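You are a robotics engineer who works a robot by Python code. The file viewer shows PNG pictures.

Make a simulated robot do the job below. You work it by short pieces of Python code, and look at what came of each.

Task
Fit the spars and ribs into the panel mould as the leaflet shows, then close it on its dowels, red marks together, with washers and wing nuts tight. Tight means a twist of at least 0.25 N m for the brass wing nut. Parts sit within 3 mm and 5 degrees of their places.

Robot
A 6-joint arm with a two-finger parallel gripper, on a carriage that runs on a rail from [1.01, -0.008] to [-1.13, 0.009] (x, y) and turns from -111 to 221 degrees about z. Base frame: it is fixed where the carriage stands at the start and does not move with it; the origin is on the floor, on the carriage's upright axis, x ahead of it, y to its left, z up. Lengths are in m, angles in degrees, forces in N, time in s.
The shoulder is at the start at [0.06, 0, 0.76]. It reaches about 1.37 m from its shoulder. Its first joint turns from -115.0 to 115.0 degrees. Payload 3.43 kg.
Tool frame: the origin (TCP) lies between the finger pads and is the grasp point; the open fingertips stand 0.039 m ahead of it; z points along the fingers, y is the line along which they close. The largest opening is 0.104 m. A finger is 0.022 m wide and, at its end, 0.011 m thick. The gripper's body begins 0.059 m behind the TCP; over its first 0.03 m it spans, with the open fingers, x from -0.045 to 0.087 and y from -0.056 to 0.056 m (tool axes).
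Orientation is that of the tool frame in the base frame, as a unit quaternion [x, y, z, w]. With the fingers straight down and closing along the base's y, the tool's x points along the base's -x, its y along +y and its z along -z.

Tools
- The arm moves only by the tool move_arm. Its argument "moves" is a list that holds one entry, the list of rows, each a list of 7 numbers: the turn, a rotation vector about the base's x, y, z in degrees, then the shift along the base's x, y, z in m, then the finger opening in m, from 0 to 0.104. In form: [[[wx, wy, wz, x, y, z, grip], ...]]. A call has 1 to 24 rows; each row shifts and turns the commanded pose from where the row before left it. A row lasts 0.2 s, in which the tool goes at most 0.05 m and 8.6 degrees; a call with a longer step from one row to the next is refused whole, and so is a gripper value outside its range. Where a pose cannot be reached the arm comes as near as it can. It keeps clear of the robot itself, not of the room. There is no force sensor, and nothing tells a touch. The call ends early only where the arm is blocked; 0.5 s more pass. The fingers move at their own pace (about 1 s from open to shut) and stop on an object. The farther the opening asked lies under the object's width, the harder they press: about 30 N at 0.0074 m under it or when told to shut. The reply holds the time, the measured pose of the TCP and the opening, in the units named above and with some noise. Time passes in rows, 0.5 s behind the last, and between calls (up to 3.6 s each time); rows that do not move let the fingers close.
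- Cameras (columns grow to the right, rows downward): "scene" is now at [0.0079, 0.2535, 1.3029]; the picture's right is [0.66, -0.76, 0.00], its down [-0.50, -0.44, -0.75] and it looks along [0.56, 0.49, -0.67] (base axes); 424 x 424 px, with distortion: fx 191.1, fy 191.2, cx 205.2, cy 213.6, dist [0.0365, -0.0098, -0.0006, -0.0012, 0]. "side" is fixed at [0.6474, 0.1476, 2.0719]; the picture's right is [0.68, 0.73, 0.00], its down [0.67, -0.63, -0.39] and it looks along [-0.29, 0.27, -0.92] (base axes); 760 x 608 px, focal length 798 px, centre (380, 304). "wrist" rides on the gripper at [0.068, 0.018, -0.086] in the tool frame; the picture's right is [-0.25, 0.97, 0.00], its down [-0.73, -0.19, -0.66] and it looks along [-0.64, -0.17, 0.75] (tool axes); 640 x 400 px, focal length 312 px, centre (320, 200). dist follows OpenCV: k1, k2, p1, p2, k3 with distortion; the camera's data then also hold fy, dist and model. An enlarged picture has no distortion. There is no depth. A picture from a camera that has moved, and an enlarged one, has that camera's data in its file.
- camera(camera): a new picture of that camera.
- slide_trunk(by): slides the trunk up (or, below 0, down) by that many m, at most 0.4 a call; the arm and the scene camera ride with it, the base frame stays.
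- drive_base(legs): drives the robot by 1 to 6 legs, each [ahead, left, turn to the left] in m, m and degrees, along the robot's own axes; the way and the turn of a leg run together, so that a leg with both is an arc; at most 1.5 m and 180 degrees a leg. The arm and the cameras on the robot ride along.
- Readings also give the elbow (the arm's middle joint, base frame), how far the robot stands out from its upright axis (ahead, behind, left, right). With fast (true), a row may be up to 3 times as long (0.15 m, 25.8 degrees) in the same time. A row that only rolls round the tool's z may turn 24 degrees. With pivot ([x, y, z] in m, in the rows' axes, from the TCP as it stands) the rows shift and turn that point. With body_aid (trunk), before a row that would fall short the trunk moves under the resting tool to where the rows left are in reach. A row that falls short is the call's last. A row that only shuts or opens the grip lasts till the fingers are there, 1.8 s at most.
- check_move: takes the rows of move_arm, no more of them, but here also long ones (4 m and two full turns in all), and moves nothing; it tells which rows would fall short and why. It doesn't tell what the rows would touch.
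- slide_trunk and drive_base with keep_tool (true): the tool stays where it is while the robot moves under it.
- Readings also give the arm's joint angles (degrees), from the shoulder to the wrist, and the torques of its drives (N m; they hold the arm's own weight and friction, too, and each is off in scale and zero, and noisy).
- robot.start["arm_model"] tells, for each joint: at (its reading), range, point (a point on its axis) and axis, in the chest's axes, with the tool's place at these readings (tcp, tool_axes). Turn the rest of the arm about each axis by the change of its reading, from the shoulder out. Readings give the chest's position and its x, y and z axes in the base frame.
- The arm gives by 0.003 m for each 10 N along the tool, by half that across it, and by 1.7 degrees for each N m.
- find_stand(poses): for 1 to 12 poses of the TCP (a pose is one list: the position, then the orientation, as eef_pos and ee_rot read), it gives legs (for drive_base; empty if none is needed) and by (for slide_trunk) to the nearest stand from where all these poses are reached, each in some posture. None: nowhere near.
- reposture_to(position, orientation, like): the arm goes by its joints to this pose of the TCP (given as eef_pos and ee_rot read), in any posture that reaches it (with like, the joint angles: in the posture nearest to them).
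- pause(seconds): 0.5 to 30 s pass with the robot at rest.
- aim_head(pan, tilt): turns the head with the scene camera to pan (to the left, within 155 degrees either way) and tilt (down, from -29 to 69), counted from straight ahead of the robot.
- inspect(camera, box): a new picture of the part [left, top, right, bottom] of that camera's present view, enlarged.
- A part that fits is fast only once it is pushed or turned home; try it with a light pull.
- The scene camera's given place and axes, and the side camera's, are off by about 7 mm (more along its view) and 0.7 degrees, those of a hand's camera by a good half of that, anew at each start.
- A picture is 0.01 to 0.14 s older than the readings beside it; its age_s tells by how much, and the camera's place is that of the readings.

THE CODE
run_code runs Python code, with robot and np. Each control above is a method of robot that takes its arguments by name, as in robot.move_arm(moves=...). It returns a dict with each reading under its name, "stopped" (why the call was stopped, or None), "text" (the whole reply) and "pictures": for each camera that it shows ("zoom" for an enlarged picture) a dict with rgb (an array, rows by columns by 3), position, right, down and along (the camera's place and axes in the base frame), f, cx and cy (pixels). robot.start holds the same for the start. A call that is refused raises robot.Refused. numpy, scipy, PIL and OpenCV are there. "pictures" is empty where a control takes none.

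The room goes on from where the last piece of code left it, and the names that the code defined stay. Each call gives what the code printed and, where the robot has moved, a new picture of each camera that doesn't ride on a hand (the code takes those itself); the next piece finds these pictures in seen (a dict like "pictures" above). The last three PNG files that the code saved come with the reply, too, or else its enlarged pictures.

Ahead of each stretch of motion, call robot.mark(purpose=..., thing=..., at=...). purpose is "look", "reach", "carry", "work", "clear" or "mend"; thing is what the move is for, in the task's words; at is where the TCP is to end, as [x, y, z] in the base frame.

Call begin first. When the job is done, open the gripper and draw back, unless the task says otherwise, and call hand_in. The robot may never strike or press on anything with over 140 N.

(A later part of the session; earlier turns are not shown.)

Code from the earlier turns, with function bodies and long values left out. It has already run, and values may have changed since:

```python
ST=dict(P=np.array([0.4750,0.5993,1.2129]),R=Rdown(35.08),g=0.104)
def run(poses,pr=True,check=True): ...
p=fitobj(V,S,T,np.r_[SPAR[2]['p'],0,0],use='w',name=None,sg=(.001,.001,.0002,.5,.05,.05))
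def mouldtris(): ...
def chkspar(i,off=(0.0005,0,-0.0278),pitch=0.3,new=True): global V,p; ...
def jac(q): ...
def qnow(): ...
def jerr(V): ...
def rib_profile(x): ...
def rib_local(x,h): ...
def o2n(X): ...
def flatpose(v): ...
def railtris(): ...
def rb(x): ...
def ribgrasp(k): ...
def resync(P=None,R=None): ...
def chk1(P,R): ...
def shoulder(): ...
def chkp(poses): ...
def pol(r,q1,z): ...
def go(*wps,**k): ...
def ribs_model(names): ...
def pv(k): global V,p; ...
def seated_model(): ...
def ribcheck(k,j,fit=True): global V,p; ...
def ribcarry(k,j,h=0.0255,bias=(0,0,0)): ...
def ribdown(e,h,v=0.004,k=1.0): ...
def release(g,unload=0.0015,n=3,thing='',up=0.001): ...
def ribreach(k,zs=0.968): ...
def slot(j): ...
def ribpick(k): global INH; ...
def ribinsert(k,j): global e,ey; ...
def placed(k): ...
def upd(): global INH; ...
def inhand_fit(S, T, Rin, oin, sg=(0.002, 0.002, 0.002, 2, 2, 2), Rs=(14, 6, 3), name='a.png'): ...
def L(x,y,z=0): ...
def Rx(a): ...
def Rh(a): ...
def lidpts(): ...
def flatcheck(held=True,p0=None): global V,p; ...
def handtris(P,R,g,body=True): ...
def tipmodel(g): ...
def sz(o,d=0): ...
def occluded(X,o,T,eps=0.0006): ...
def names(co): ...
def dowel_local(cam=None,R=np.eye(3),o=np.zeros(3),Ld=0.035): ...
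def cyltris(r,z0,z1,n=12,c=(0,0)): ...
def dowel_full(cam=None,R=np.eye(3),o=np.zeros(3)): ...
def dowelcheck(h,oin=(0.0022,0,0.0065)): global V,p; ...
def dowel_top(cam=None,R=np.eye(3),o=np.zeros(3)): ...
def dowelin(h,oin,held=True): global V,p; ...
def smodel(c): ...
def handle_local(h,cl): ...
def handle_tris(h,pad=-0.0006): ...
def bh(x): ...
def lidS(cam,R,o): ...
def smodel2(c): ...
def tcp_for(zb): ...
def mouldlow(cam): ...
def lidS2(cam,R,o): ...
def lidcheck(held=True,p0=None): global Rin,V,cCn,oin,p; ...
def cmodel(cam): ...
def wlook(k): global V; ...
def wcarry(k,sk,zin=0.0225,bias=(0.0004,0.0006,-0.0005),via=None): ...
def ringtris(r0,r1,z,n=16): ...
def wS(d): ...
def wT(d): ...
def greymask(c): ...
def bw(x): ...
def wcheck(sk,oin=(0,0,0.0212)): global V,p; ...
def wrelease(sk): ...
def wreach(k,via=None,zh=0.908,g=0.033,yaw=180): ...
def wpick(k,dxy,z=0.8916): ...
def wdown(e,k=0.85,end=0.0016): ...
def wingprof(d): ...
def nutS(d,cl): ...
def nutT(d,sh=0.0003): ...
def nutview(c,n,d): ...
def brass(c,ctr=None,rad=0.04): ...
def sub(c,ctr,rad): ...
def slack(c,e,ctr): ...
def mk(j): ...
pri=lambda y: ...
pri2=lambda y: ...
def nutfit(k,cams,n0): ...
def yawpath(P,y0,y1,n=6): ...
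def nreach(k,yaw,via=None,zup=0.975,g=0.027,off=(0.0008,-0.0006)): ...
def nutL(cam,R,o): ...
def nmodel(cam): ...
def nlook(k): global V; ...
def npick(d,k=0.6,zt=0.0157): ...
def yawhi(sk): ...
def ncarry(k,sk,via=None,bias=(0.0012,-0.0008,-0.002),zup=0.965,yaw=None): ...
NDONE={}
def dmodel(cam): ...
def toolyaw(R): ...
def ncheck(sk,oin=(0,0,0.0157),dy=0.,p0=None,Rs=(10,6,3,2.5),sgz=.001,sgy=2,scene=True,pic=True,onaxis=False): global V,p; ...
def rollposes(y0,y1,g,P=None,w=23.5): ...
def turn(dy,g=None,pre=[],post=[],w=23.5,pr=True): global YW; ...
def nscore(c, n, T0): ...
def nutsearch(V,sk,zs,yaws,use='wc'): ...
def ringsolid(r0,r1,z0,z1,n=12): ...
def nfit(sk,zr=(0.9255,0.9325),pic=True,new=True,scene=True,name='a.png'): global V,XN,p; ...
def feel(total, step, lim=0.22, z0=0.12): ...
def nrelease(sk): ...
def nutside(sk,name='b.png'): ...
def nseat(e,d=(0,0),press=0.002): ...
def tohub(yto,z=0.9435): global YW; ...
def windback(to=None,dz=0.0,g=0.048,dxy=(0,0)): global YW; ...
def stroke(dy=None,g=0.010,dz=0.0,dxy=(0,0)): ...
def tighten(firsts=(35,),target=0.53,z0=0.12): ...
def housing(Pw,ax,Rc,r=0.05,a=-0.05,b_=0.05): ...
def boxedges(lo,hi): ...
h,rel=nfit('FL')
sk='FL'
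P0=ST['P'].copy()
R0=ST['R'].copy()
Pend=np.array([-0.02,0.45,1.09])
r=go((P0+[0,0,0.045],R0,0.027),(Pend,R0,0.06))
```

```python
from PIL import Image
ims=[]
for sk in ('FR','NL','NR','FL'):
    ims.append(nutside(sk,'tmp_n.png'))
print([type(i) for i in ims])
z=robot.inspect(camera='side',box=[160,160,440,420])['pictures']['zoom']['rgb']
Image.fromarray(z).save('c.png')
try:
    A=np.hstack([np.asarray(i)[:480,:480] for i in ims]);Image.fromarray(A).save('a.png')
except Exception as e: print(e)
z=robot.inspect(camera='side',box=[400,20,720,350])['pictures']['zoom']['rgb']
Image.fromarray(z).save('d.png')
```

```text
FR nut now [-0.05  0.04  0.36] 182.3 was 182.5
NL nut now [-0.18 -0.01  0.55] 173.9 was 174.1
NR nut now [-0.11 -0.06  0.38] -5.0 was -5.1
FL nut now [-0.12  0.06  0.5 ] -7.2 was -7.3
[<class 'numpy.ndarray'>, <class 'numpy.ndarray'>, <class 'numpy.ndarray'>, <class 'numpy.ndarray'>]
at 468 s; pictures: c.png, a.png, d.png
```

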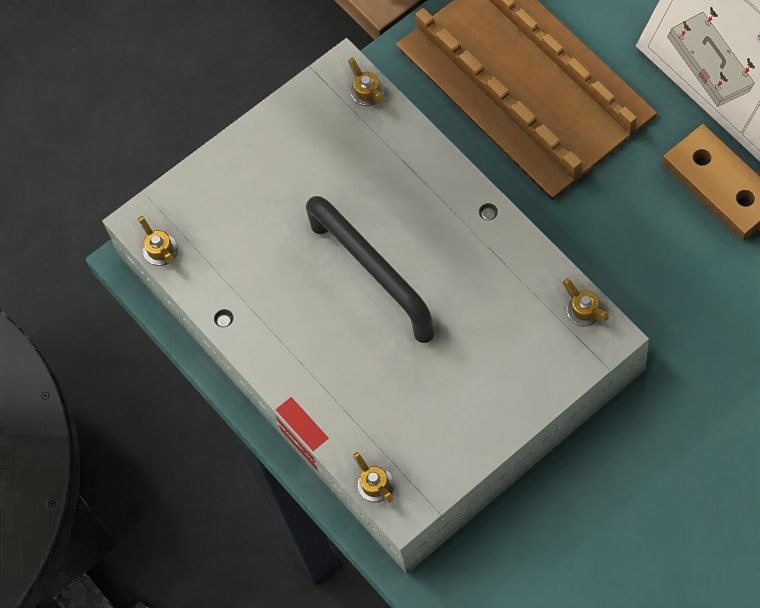

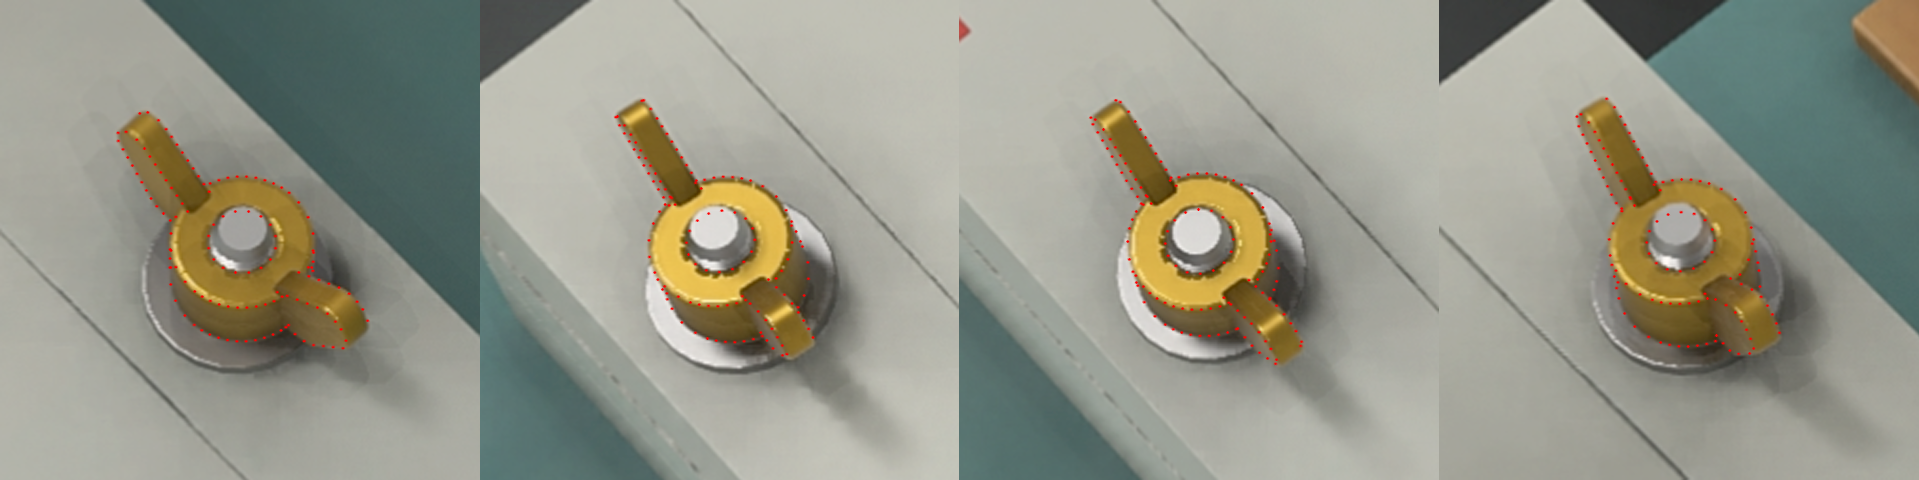

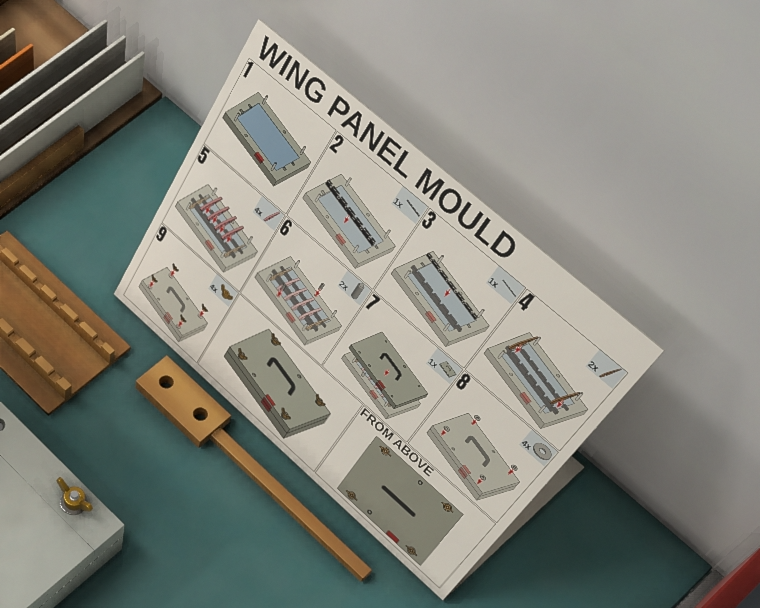

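Request:
hand_in()

```text
Handed in.
```

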